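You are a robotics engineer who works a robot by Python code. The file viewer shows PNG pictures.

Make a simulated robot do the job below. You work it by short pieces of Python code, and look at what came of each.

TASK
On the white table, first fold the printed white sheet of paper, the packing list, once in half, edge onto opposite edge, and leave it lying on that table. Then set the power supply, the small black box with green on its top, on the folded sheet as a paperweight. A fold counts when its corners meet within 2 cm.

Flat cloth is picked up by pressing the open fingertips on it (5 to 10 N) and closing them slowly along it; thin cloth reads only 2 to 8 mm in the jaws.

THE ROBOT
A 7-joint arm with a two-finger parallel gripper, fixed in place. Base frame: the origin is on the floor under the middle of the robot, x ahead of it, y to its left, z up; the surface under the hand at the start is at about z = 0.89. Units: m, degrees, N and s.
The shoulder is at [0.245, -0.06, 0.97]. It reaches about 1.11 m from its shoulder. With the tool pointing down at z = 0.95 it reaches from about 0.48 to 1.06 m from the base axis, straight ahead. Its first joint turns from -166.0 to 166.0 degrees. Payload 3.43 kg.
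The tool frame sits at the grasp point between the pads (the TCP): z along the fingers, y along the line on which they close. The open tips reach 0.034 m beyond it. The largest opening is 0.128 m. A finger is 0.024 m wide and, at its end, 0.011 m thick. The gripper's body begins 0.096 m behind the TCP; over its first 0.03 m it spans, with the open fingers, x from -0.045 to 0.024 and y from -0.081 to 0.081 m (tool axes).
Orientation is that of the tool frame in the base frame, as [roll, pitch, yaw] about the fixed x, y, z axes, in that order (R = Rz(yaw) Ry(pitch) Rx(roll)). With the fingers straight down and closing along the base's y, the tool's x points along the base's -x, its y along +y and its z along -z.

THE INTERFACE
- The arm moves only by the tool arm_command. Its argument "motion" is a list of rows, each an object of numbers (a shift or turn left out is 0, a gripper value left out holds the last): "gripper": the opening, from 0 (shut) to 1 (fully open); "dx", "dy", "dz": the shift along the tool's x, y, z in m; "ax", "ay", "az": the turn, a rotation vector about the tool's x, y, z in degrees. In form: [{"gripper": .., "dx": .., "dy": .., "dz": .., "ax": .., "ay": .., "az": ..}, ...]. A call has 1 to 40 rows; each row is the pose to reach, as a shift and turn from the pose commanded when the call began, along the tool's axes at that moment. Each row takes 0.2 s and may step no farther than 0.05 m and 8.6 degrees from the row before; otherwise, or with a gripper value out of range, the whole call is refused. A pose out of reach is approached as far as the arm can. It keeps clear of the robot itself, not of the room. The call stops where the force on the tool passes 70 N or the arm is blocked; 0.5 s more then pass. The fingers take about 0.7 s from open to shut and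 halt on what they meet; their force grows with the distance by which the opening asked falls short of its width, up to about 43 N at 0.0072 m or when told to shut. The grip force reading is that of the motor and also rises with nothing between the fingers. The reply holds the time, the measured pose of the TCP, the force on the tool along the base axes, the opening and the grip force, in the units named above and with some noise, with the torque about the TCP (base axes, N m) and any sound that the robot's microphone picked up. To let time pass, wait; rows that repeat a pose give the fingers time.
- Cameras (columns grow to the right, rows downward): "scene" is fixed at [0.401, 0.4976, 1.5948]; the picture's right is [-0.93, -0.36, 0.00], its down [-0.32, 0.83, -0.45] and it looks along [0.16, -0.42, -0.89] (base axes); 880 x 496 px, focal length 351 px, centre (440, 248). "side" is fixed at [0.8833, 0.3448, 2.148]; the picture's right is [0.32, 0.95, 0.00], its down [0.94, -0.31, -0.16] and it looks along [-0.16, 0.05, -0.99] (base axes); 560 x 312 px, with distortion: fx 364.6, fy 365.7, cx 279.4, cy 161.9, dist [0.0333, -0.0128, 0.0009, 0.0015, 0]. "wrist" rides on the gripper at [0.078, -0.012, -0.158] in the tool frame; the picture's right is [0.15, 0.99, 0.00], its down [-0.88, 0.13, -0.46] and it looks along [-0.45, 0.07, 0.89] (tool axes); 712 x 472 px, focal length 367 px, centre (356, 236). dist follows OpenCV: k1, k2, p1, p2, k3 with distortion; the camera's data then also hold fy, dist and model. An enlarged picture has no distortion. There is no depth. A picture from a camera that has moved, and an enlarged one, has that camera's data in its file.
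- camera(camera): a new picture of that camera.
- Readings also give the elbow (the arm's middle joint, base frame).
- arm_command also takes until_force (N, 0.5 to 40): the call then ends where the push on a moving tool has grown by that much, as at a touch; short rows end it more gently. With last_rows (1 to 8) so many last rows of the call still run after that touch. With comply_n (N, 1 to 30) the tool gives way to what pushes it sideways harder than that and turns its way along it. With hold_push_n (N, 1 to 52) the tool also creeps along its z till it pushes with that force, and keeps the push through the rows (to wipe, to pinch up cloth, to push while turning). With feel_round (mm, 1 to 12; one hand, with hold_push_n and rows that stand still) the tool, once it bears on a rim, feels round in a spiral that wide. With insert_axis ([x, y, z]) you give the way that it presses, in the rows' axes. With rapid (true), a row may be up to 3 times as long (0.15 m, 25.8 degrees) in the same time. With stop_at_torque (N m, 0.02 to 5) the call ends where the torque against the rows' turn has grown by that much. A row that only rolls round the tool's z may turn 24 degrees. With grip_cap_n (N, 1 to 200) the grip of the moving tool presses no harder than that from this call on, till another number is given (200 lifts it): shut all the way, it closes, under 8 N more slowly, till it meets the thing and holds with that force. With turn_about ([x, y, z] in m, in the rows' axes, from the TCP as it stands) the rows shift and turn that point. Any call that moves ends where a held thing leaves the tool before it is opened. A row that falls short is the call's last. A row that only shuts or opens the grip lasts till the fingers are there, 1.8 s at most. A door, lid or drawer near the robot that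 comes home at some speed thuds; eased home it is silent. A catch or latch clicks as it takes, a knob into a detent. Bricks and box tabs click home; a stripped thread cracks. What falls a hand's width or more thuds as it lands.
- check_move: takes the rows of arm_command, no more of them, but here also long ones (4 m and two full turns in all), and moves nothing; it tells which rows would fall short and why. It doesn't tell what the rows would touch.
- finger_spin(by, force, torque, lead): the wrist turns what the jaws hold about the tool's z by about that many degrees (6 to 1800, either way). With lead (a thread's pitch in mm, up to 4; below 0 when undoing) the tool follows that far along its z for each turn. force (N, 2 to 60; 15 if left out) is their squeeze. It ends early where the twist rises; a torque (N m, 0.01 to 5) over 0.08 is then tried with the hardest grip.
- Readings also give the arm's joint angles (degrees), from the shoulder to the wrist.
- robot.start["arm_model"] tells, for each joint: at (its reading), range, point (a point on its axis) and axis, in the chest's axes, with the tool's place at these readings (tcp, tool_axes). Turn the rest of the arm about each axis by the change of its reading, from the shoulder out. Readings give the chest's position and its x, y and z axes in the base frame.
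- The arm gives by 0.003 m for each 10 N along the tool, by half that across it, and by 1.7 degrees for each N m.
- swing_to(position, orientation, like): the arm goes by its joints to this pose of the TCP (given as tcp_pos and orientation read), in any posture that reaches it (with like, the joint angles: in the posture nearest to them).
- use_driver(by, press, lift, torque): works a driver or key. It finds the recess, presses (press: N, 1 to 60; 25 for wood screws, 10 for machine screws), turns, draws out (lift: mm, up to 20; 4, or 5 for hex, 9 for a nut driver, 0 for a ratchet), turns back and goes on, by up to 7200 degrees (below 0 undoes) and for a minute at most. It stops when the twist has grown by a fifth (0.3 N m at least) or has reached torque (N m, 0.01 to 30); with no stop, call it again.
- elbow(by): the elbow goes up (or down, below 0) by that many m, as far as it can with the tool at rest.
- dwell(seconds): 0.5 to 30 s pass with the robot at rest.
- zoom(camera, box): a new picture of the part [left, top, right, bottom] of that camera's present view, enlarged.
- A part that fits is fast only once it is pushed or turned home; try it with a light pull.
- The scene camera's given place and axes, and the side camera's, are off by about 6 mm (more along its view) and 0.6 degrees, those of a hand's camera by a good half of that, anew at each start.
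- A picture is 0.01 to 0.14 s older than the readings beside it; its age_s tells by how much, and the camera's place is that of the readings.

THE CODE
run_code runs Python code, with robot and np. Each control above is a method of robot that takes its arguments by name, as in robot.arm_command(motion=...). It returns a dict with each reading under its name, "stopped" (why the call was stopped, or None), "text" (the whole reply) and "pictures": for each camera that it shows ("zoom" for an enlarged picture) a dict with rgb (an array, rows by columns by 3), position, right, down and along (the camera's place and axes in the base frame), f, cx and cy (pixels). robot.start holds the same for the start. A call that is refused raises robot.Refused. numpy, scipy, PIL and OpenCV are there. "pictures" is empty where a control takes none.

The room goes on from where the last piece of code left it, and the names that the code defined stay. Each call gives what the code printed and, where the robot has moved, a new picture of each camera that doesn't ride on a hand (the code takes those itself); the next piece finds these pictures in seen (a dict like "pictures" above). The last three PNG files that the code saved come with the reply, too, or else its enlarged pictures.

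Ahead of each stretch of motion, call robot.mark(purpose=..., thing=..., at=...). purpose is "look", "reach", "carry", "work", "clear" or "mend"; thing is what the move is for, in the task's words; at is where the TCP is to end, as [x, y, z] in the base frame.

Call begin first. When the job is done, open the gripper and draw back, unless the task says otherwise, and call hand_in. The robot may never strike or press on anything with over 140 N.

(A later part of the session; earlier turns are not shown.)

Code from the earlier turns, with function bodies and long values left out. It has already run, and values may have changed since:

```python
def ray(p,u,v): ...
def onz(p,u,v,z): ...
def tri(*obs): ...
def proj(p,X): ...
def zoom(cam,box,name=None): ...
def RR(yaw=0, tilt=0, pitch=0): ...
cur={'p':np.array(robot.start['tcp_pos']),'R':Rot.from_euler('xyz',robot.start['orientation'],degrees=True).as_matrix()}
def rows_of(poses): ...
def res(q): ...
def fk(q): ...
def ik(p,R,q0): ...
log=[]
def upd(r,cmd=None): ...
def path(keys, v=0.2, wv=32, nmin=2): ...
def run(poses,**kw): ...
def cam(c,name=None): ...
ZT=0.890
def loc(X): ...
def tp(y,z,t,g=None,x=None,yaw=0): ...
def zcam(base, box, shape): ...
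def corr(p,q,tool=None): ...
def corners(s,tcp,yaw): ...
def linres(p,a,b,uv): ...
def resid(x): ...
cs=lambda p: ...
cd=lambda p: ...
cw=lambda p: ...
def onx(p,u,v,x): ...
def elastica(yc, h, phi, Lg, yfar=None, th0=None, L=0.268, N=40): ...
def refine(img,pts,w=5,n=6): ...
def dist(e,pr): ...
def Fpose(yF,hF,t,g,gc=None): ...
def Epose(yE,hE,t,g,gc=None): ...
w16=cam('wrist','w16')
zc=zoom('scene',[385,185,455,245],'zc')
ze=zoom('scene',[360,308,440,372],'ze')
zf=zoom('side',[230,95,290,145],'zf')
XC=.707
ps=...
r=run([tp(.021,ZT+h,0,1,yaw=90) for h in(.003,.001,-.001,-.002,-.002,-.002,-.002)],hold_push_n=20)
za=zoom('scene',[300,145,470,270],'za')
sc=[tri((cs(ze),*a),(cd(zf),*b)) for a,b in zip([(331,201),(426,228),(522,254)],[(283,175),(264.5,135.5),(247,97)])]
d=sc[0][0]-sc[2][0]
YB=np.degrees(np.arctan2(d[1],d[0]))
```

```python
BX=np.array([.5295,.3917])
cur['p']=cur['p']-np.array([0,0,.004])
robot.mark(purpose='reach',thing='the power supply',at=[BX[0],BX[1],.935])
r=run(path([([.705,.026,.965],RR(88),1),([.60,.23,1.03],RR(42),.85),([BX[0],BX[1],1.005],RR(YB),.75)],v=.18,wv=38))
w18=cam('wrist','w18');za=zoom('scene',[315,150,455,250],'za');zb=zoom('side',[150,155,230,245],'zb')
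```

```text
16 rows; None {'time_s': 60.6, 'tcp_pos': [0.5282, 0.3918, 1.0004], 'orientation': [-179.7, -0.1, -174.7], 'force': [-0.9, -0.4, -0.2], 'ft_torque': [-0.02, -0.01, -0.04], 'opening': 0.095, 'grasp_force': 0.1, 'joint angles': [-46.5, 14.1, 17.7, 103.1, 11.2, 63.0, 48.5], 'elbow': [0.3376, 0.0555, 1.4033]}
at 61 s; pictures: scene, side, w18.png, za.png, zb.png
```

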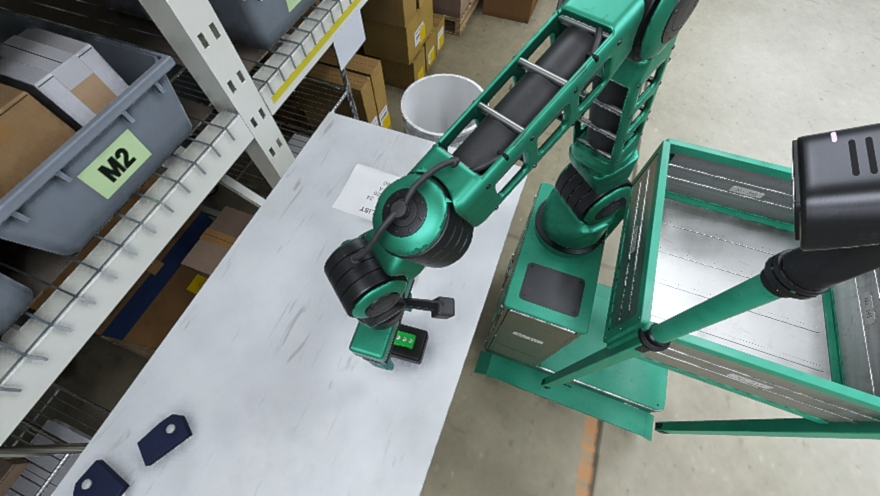

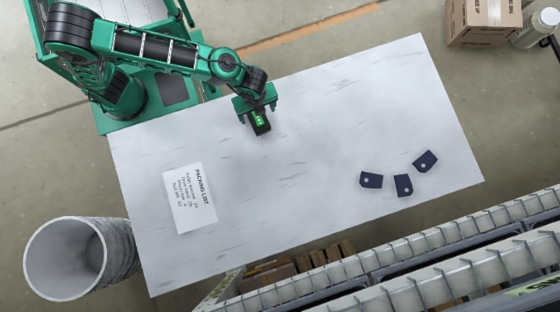

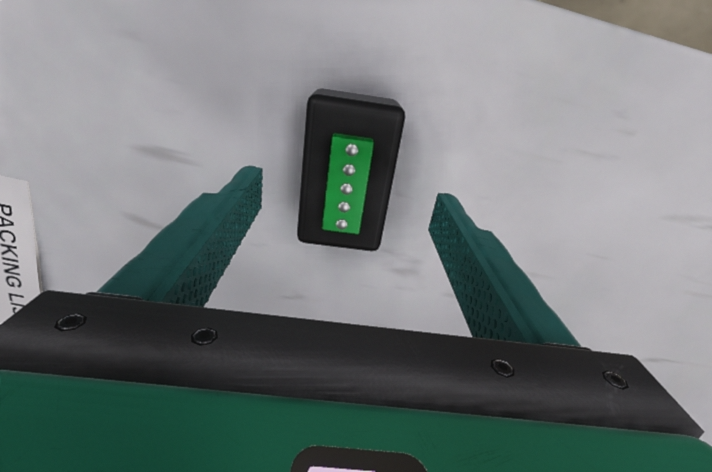

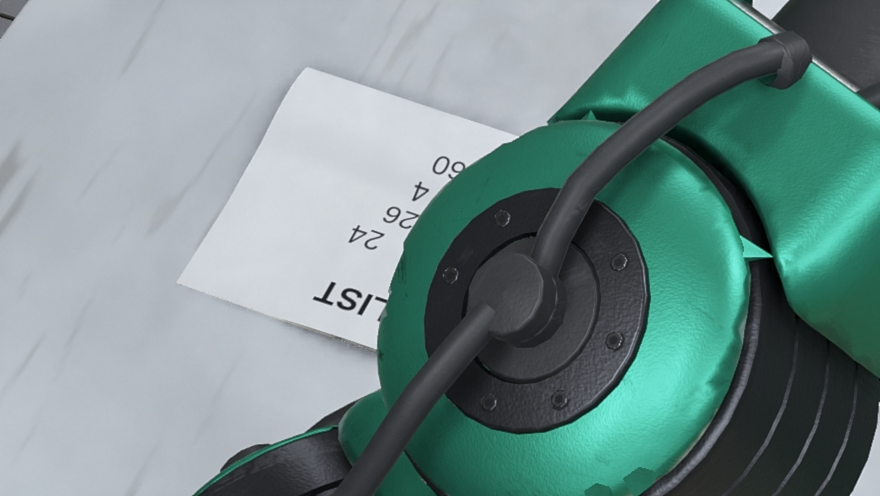

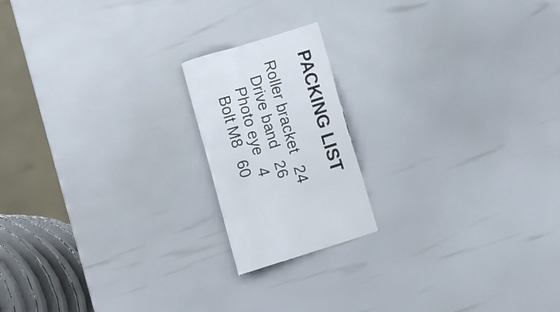

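```python
K=np.array([onz(cd(zb),*uv,.893) for uv in[(181,63),(317,22),(377,231),(239,274)]]);print(K,K.mean(0),onz(cw(w18),346,188,.946))
upd(r)
r=run(path([([BX[0],BX[1],.936],RR(YB),.72)],v=.1))
r=run([(cur['p'],cur['R'],0)],grip_cap_n=30)
```

```text
[[0.5972 0.0161 0.893 ]
 [0.6015 0.1561 0.893 ]
 [0.818  0.1511 0.893 ]
 [0.8138 0.0124 0.893 ]] [0.7076 0.0839 0.893 ] [0.5297 0.3897 0.946 ]
6 rows; None {'time_s': 62.2, 'tcp_pos': [0.5306, 0.3927, 0.9358], 'orientation': [-179.8, 0.3, -174.1], 'force': [-0.8, 0.6, 0.4], 'ft_torque': [-0.01, 0.02, -0.01], 'opening': 0.0921, 'grasp_force': 0.0, 'joint angles': [-46.4, 17.6, 17.9, 108.3, 10.9, 54.1, 48.8], 'elbow': [0.3564, 0.0751, 1.3925]}
1 rows; None {'time_s': 64.3, 'tcp_pos': [0.5308, 0.3915, 0.9371], 'orientation': [179.9, 0.2, -174.3], 'force': [-0.3, 0.2, 0.6], 'ft_torque': [0.02, 0.0, -0.01], 'opening': 0.0596, 'grasp_force': 26.2, 'joint angles': [-46.0, 17.5, 18.0, 108.3, 10.3, 54.0, 48.9], 'elbow': [0.3576, 0.0773, 1.3905]}
at 64 s; pictures: scene, side
```

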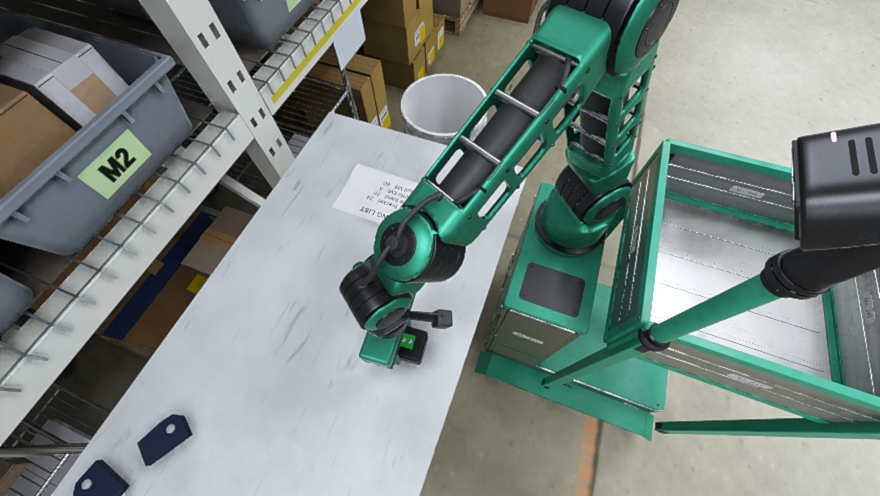

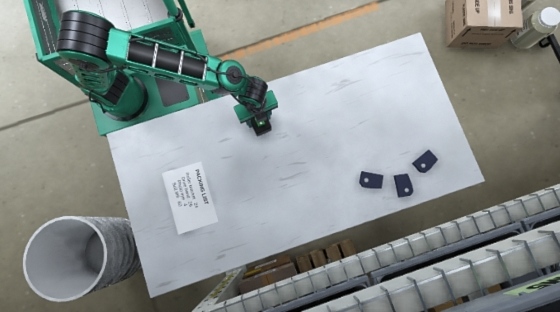

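```python
PL=np.array([.7075,.087])
robot.mark(purpose='carry',thing='the power supply',at=[PL[0],PL[1],.938])
r=run(path([([BX[0]+.006,BX[1]-.012,.98],RR(YB),0),([.62,.24,1.005],RR(2),0),([PL[0]-.002,PL[1]+.004,.985],RR(-1),0),([PL[0],PL[1],.952],RR(-1),0)],v=.15))
r=run([([PL[0],PL[1],z],RR(-1),0) for z in(.947,.943,.941,.939,.9375,.936,.9345,.933,.932)],until_force=4)
w19=cam('wrist','w19');za=zoom('scene',[315,150,455,250],'za')
```

```text
16 rows; stopped in row 9: the held thing left the tool; the commanded pose is now the measured one {'time_s': 66.5, 'tcp_pos': [0.6234, 0.2349, 1.0069], 'orientation': [180.0, 0.0, -178.0], 'force': [0.2, -0.8, -0.1], 'ft_torque': [-0.01, 0.0, -0.03], 'opening': 0.0535, 'grasp_force': 0.1, 'joint angles': [-31.3, 6.3, 9.2, 111.6, 3.1, 61.4, 35.6], 'elbow': [0.3194, -0.0067, 1.4203]}
Traceback (most recent call last):
  File "code37", line 4, in <module>
    r=run([([PL[0],PL[1],z],RR(-1),0) for z in(.947,.943,.941,.939,.9375,.936,.9345,.933,.932)],until_force=4)
  File "code6", line 26, in run
    r=robot.arm_command(motion=rows_of(poses),**kw)
Refused: row 1 steps farther than a row can; nothing moved
at 66 s; pictures: scene, side
```

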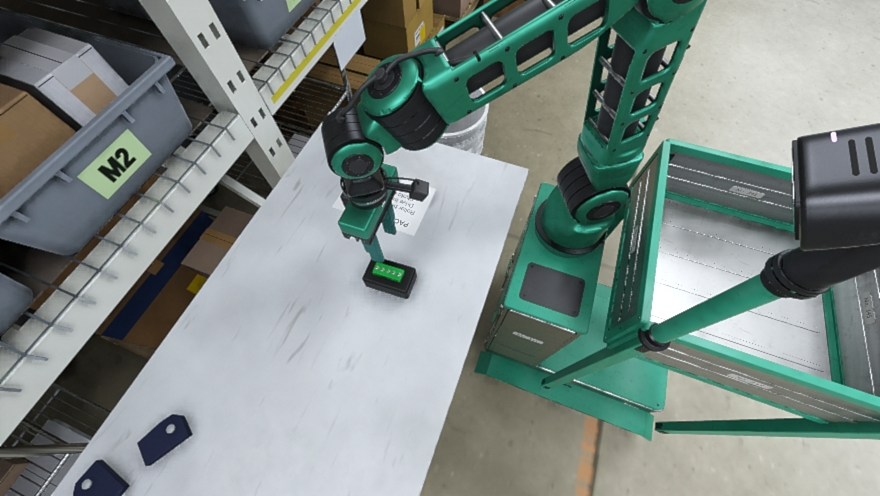

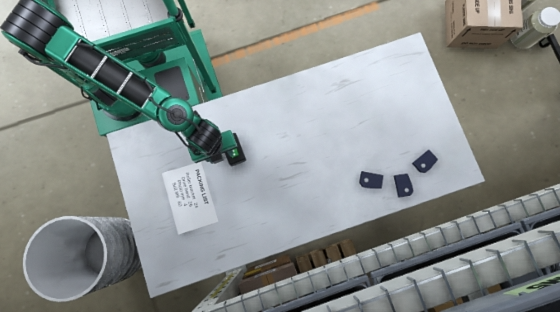

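```python
print(log[-2]['text']);print(log[-1]['text']);print(cur['g'])
w19=cam('wrist','w19');ze=zoom('scene',[345,235,435,305],'ze');zf=zoom('side',[200,120,265,175],'zf')
```

```text
time_s: 64.3
tcp_pos: [0.5308, 0.3915, 0.9371]
orientation: [179.9, 0.2, -174.3]
force: [-0.3, 0.2, 0.6]
mean force: [-0.03, -0.17, 0.41]
ft_torque: [0.02, 0.0, -0.01]
opening: 0.0596
grasp_force: 26.2
joint angles: [-46.0, 17.5, 18.0, 108.3, 10.3, 54.0, 48.9]
elbow: [0.3576, 0.0773, 1.3905]
joints allow a turn about the tool's z of: [130.0, -230.0]
chest position: [0.2586, -0.0004, 0.9656]
chest axes: [[0.9999, 0.0, -0.0137], [0.0, 1.0, 0.0], [0.0137, 0.0, 0.9999]]
time_s: 66.5
tcp_pos: [0.6234, 0.2349, 1.0069]
orientation: [180.0, 0.0, -178.0]
force: [0.2, -0.8, -0.1]
ft_torque: [-0.01, 0.0, -0.03]
opening: 0.0535
grasp_force: 0.1
joint angles: [-31.3, 6.3, 9.2, 111.6, 3.1, 61.4, 35.6]
elbow: [0.3194, -0.0067, 1.4203]
joints allow a turn about the tool's z of: [140.0, -210.0]
chest position: [0.2585, -0.0005, 0.9656]
chest axes: [[0.9999, 0.0, -0.0137], [0.0, 1.0, 0.0001], [0.0137, -0.0001, 0.9999]]
stopped in row 9: the held thing left the tool; the commanded pose is now the measured one
0.0
at 68 s; pictures: w19.png, ze.png, zf.png
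```

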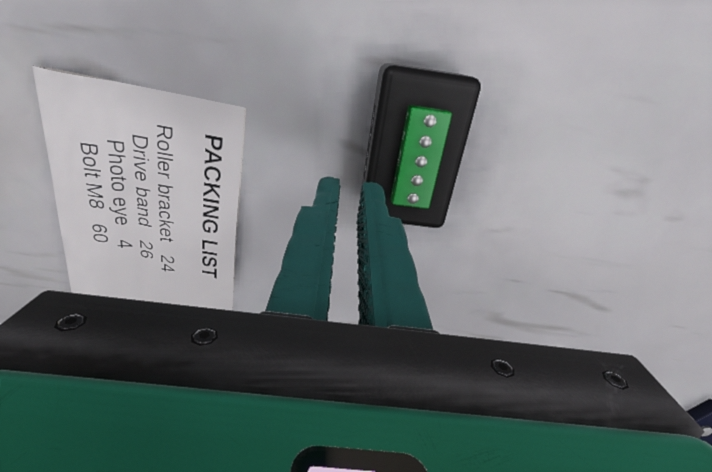

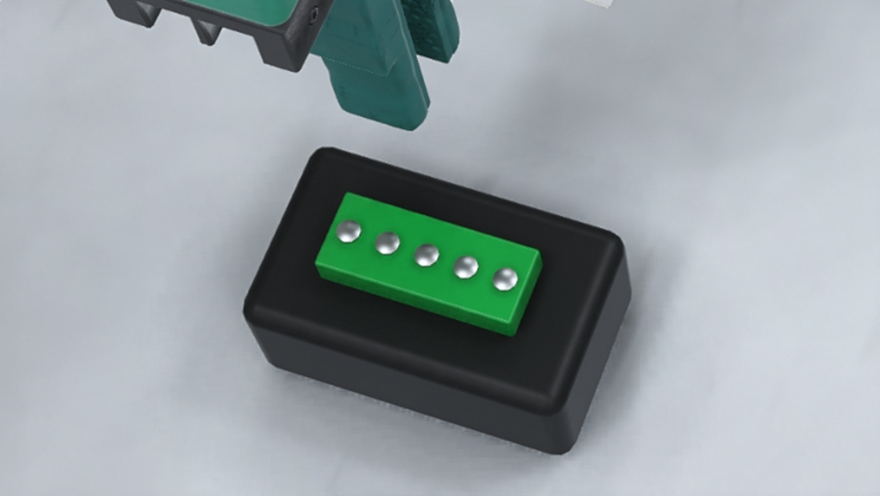

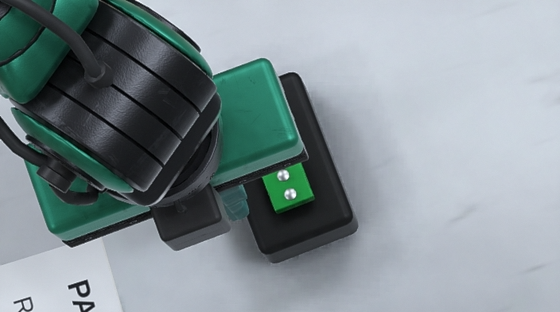

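```python
a=np.array([onz(cs(ze),*uv,.946) for uv in[(348,231),(426,255),(505,279)]]);b=np.array([onz(cw(w19),*uv,.946) for uv in[(413.5,198),(421,161),(430,120.5)]]);print(a,b)
BX=a[1,:2];d=a[0]-a[2];YB=np.degrees(np.arctan2(d[1],d[0]));print(BX,YB)
cur['g']=.3
robot.mark(purpose='mend',thing='the power supply',at=[BX[0],BX[1],.929])
r=run(path([([(BX[0]+cur['p'][0])/2,(BX[1]+cur['p'][1])/2,1.004],RR(YB),.75),([BX[0],BX[1],.99],RR(YB),.75)],v=.07),grip_cap_n=200)
w20=cam('wrist','w20')
```

```text
[[0.6276 0.2776 0.946 ]
 [0.6034 0.2765 0.946 ]
 [0.5792 0.2753 0.946 ]] [[0.6254 0.2779 0.946 ]
 [0.6013 0.2763 0.946 ]
 [0.5773 0.2751 0.946 ]]
[0.6034 0.2765] 2.6436930087075066
6 rows; None {'time_s': 69.5, 'tcp_pos': [0.6047, 0.2784, 0.9897], 'orientation': [179.8, 0.0, -177.3], 'force': [-0.4, -0.7, -0.1], 'ft_torque': [-0.02, 0.01, 0.0], 'opening': 0.0956, 'grasp_force': 0.1, 'joint angles': [-34.4, 8.8, 12.1, 111.2, 4.5, 59.4, 39.8], 'elbow': [0.3289, 0.0087, 1.4154]}
at 69 s; pictures: scene, side, w20.png
```

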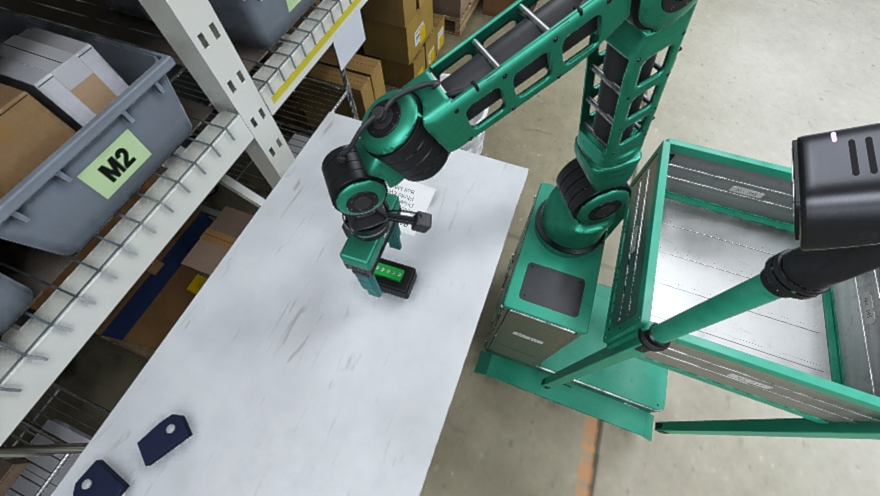

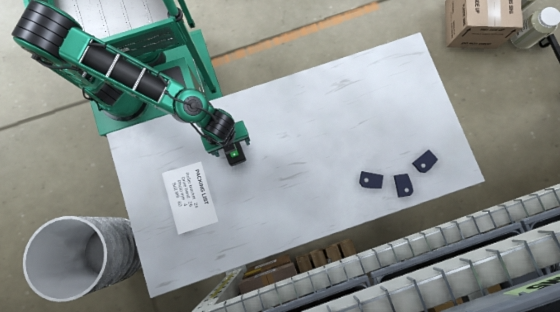

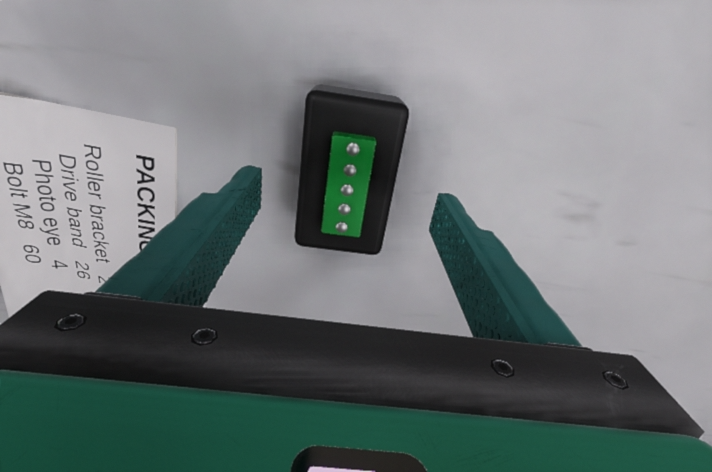

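```python
print(onz(cw(w20),347,189,.946))
G=np.array([BX[0]-.001,BX[1]-.001,.930])
r=run(path([(G,RR(YB),.68)],v=.09))
r=run([(cur['p'],cur['R'],0)])
wa=zoom('wrist',[230,40,480,300],'za')
robot.mark(purpose='carry',thing='the power supply',at=[PL[0],PL[1],.932])
if r['opening']>.05:
    r=run(path([(G+[.002,-.004,.022],RR(YB),0)],v=.06))
    wb=zoom('wrist',[230,40,480,300],'zb')
```

```text
[0.6035 0.276  0.946 ]
6 rows; None {'time_s': 71.1, 'tcp_pos': [0.6038, 0.2761, 0.9291], 'orientation': [179.8, -0.2, -177.3], 'force': [-0.5, 0.5, -0.4], 'ft_torque': [0.02, 0.0, 0.0], 'opening': 0.0878, 'grasp_force': 0.1, 'joint angles': [-34.4, 12.5, 12.2, 116.1, 4.7, 51.1, 39.9], 'elbow': [0.3553, 0.0222, 1.4069]}
1 rows; None {'time_s': 72.1, 'tcp_pos': [0.6036, 0.2763, 0.9291], 'orientation': [179.8, -0.2, -177.3], 'force': [-0.6, 0.1, 0.6], 'ft_torque': [0.09, -0.07, -0.02], 'opening': 0.0594, 'grasp_force': 43.1, 'joint angles': [-34.4, 12.5, 12.3, 116.1, 4.7, 51.1, 40.0], 'elbow': [0.3553, 0.0222, 1.4069]}
4 rows; None {'time_s': 73.2, 'tcp_pos': [0.6059, 0.2712, 0.9512], 'orientation': [179.8, -0.2, -177.3], 'force': [-0.7, 0.0, -2.7], 'ft_torque': [0.0, 0.02, 0.04], 'opening': 0.0594, 'grasp_force': 43.0, 'joint angles': [-33.8, 10.8, 12.1, 114.6, 4.3, 54.2, 39.5], 'elbow': [0.343, 0.0174, 1.4098]}
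at 73 s; pictures: scene, side, za.png, zb.png
```

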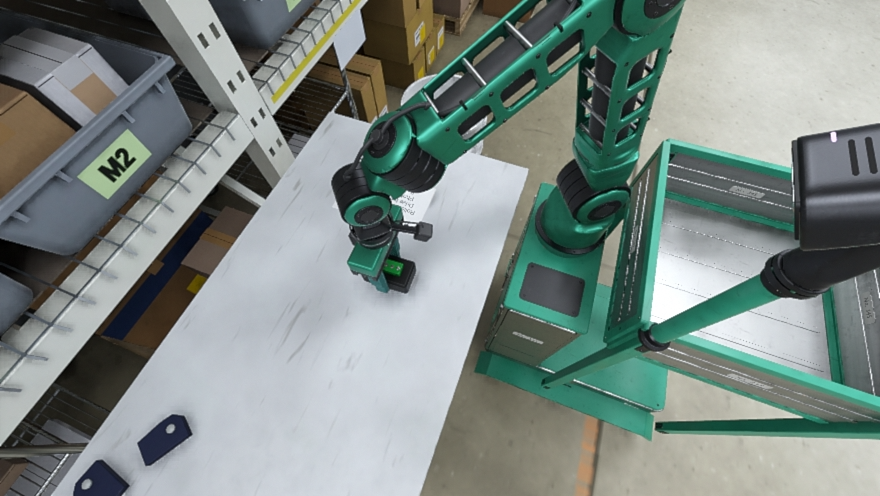

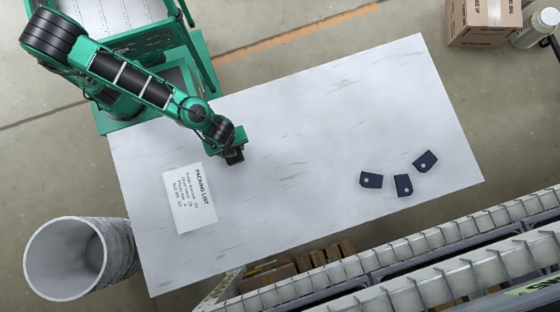

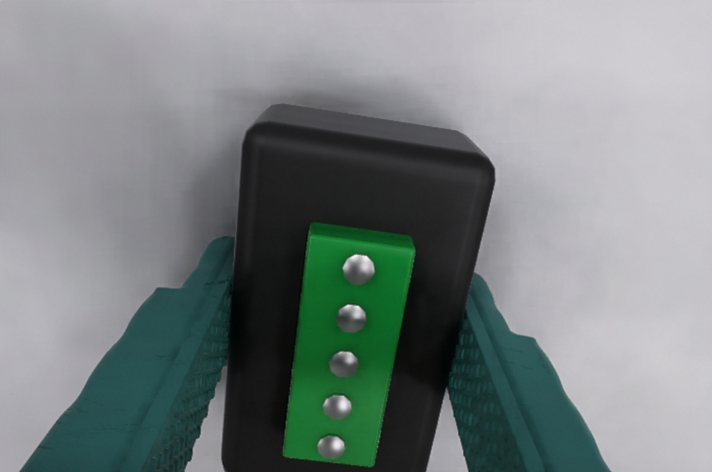

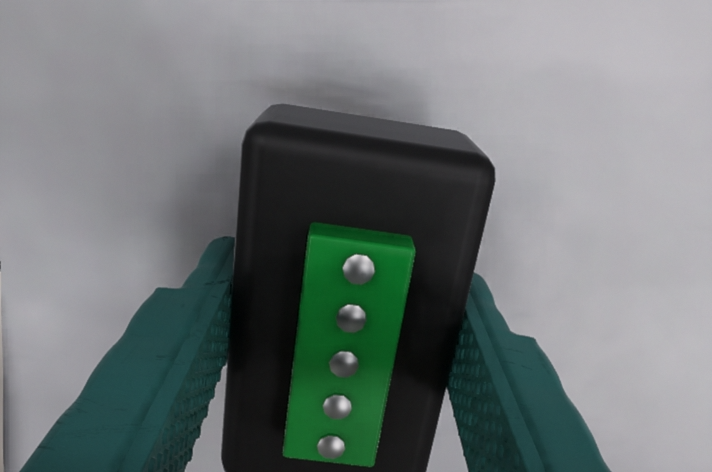

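```python
r=run(path([([.65,.19,.962],RR(1),0),([PL[0]-.004,PL[1]+.007,.959],RR(-1),0),([PL[0],PL[1],.944],RR(-1),0)],v=.1))
if r['stopped'] is None:
    r=run([([PL[0],PL[1],z],RR(-1),0) for z in(.94,.937,.935,.933,.9315,.93,.9285,.927,.926)],until_force=5)
w21=cam('wrist','w21');za=zoom('scene',[315,150,455,250],'za')
```

```text
14 rows; None {'time_s': 76.4, 'tcp_pos': [0.7091, 0.0876, 0.9425], 'orientation': [179.9, -0.2, 179.2], 'force': [-0.4, 0.3, -2.5], 'ft_torque': [0.0, -0.01, 0.01], 'opening': 0.0594, 'grasp_force': 43.1, 'joint angles': [-18.5, 10.2, -0.4, 116.4, 0.0, 52.6, 18.9], 'elbow': [0.3578, -0.025, 1.4093]}
9 rows; stopped in row 8: the force on the tool changed by as much as was asked; the commanded pose now lies on the row's line, as far along as the tool got {'time_s': 78.6, 'tcp_pos': [0.7087, 0.0877, 0.9292], 'orientation': [179.9, -0.3, 179.2], 'force': [-0.4, 0.4, 0.4], 'ft_torque': [0.03, 0.04, -0.05], 'opening': 0.0594, 'grasp_force': 43.2, 'joint angles': [-18.4, 11.2, -0.3, 117.2, -0.1, 50.9, 18.9], 'elbow': [0.3687, -0.0193, 1.4089]}
at 79 s; pictures: scene, side, w21.png, za.png
```

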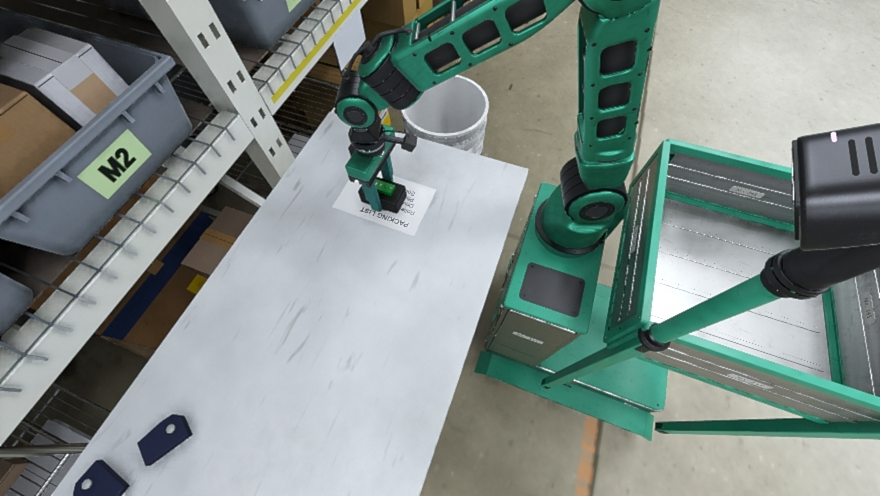

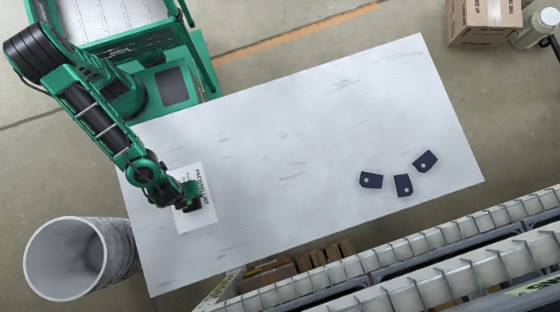

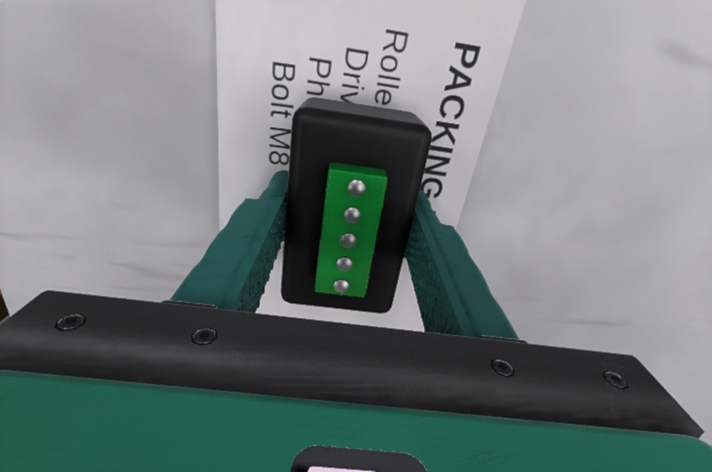

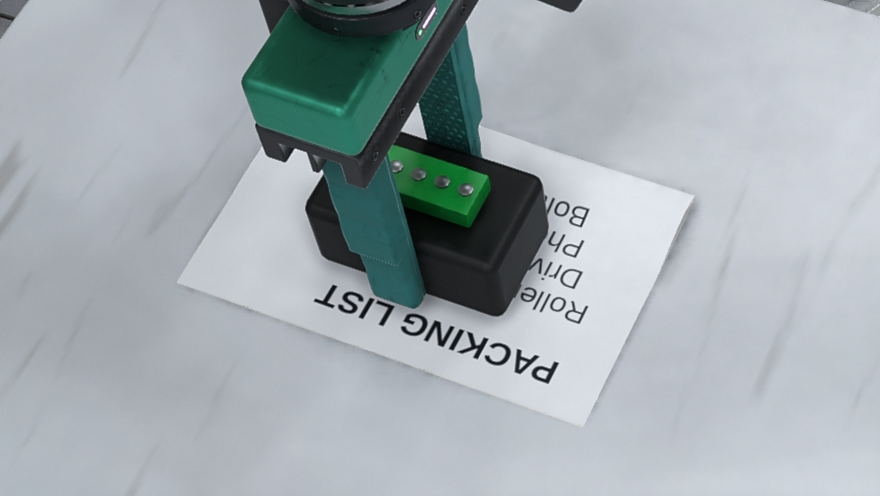

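```python
p0=cur['p'].copy();R_=cur['R']
end=np.array([.63,.0,1.10])
robot.mark(purpose='clear',thing='the power supply',at=end.tolist())
r=run([(p0,R_,.64)])
r=run(path([(p0+[0,0,.075],R_,.8),(end,RR(0),1)],v=.15))
za=zoom('scene',[315,150,455,250],'za');zb=zoom('side',[150,155,230,245],'zb');zc=zoom('scene',[380,180,455,245],'zc')
```

```text
1 rows; None {'time_s': 79.1, 'tcp_pos': [0.7086, 0.0882, 0.9291], 'orientation': [179.7, -0.2, 179.2], 'force': [0.4, 0.1, -0.3], 'ft_torque': [0.0, 0.0, -0.01], 'opening': 0.0815, 'grasp_force': 0.0, 'joint angles': [-18.4, 11.3, -0.3, 117.1, -0.1, 50.9, 19.0], 'elbow': [0.3687, -0.0193, 1.4089]}
10 rows; None {'time_s': 81.6, 'tcp_pos': [0.6295, 0.0012, 1.0991], 'orientation': [-179.9, 0.5, 179.7], 'force': [-0.2, 0.0, 0.1], 'ft_torque': [0.0, 0.01, -0.02], 'opening': 0.128, 'grasp_force': 0.1, 'joint angles': [-13.6, -9.2, -3.0, 114.6, 2.7, 73.3, 8.3], 'elbow': [0.2157, -0.0718, 1.4243]}
at 82 s; pictures: scene, side, za.png, zb.png, zc.png
```

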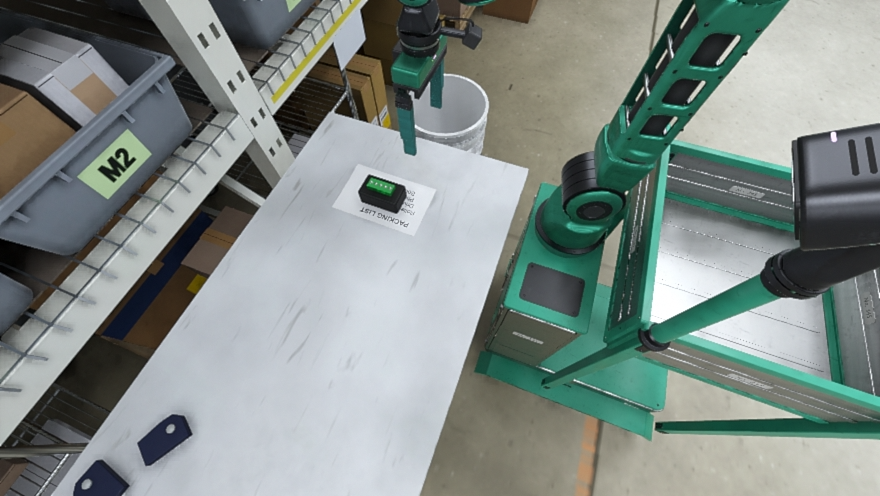

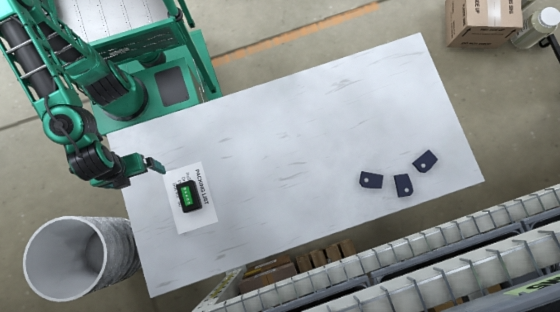

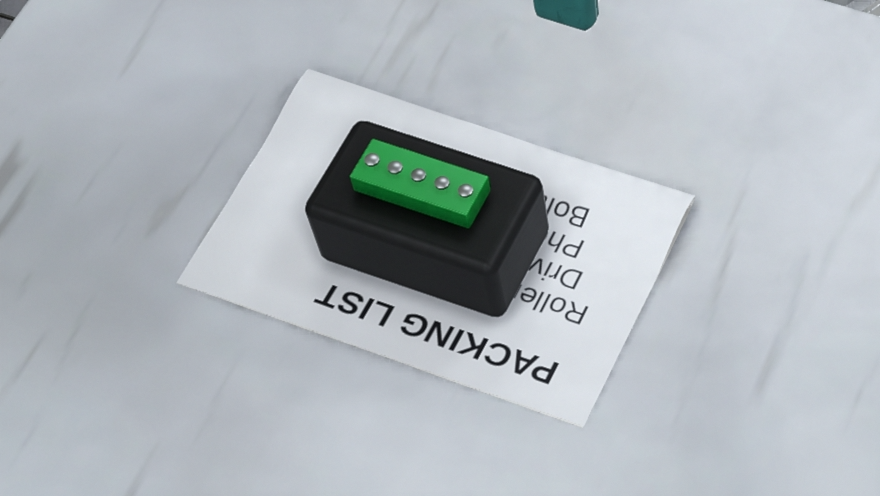

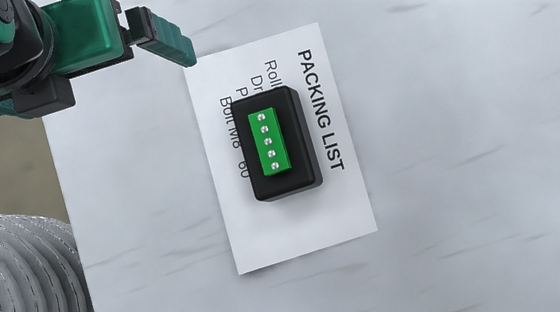

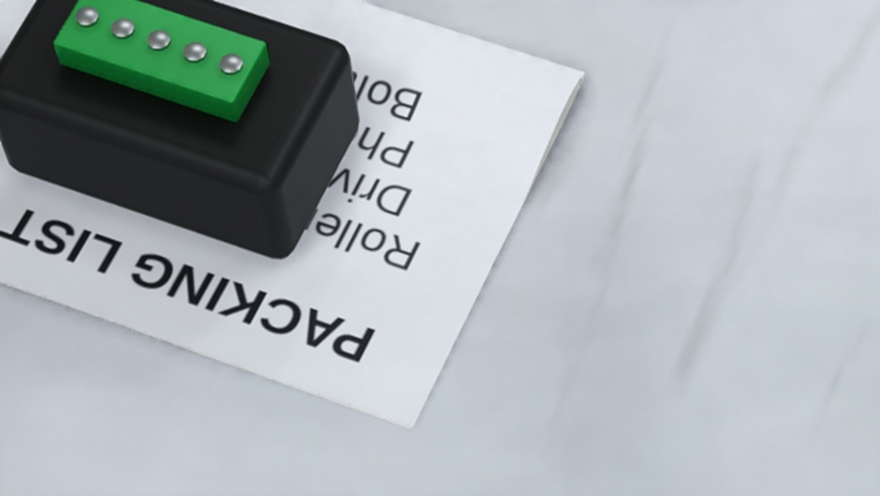

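Request:
hand_in()

```text
Handed in.
```

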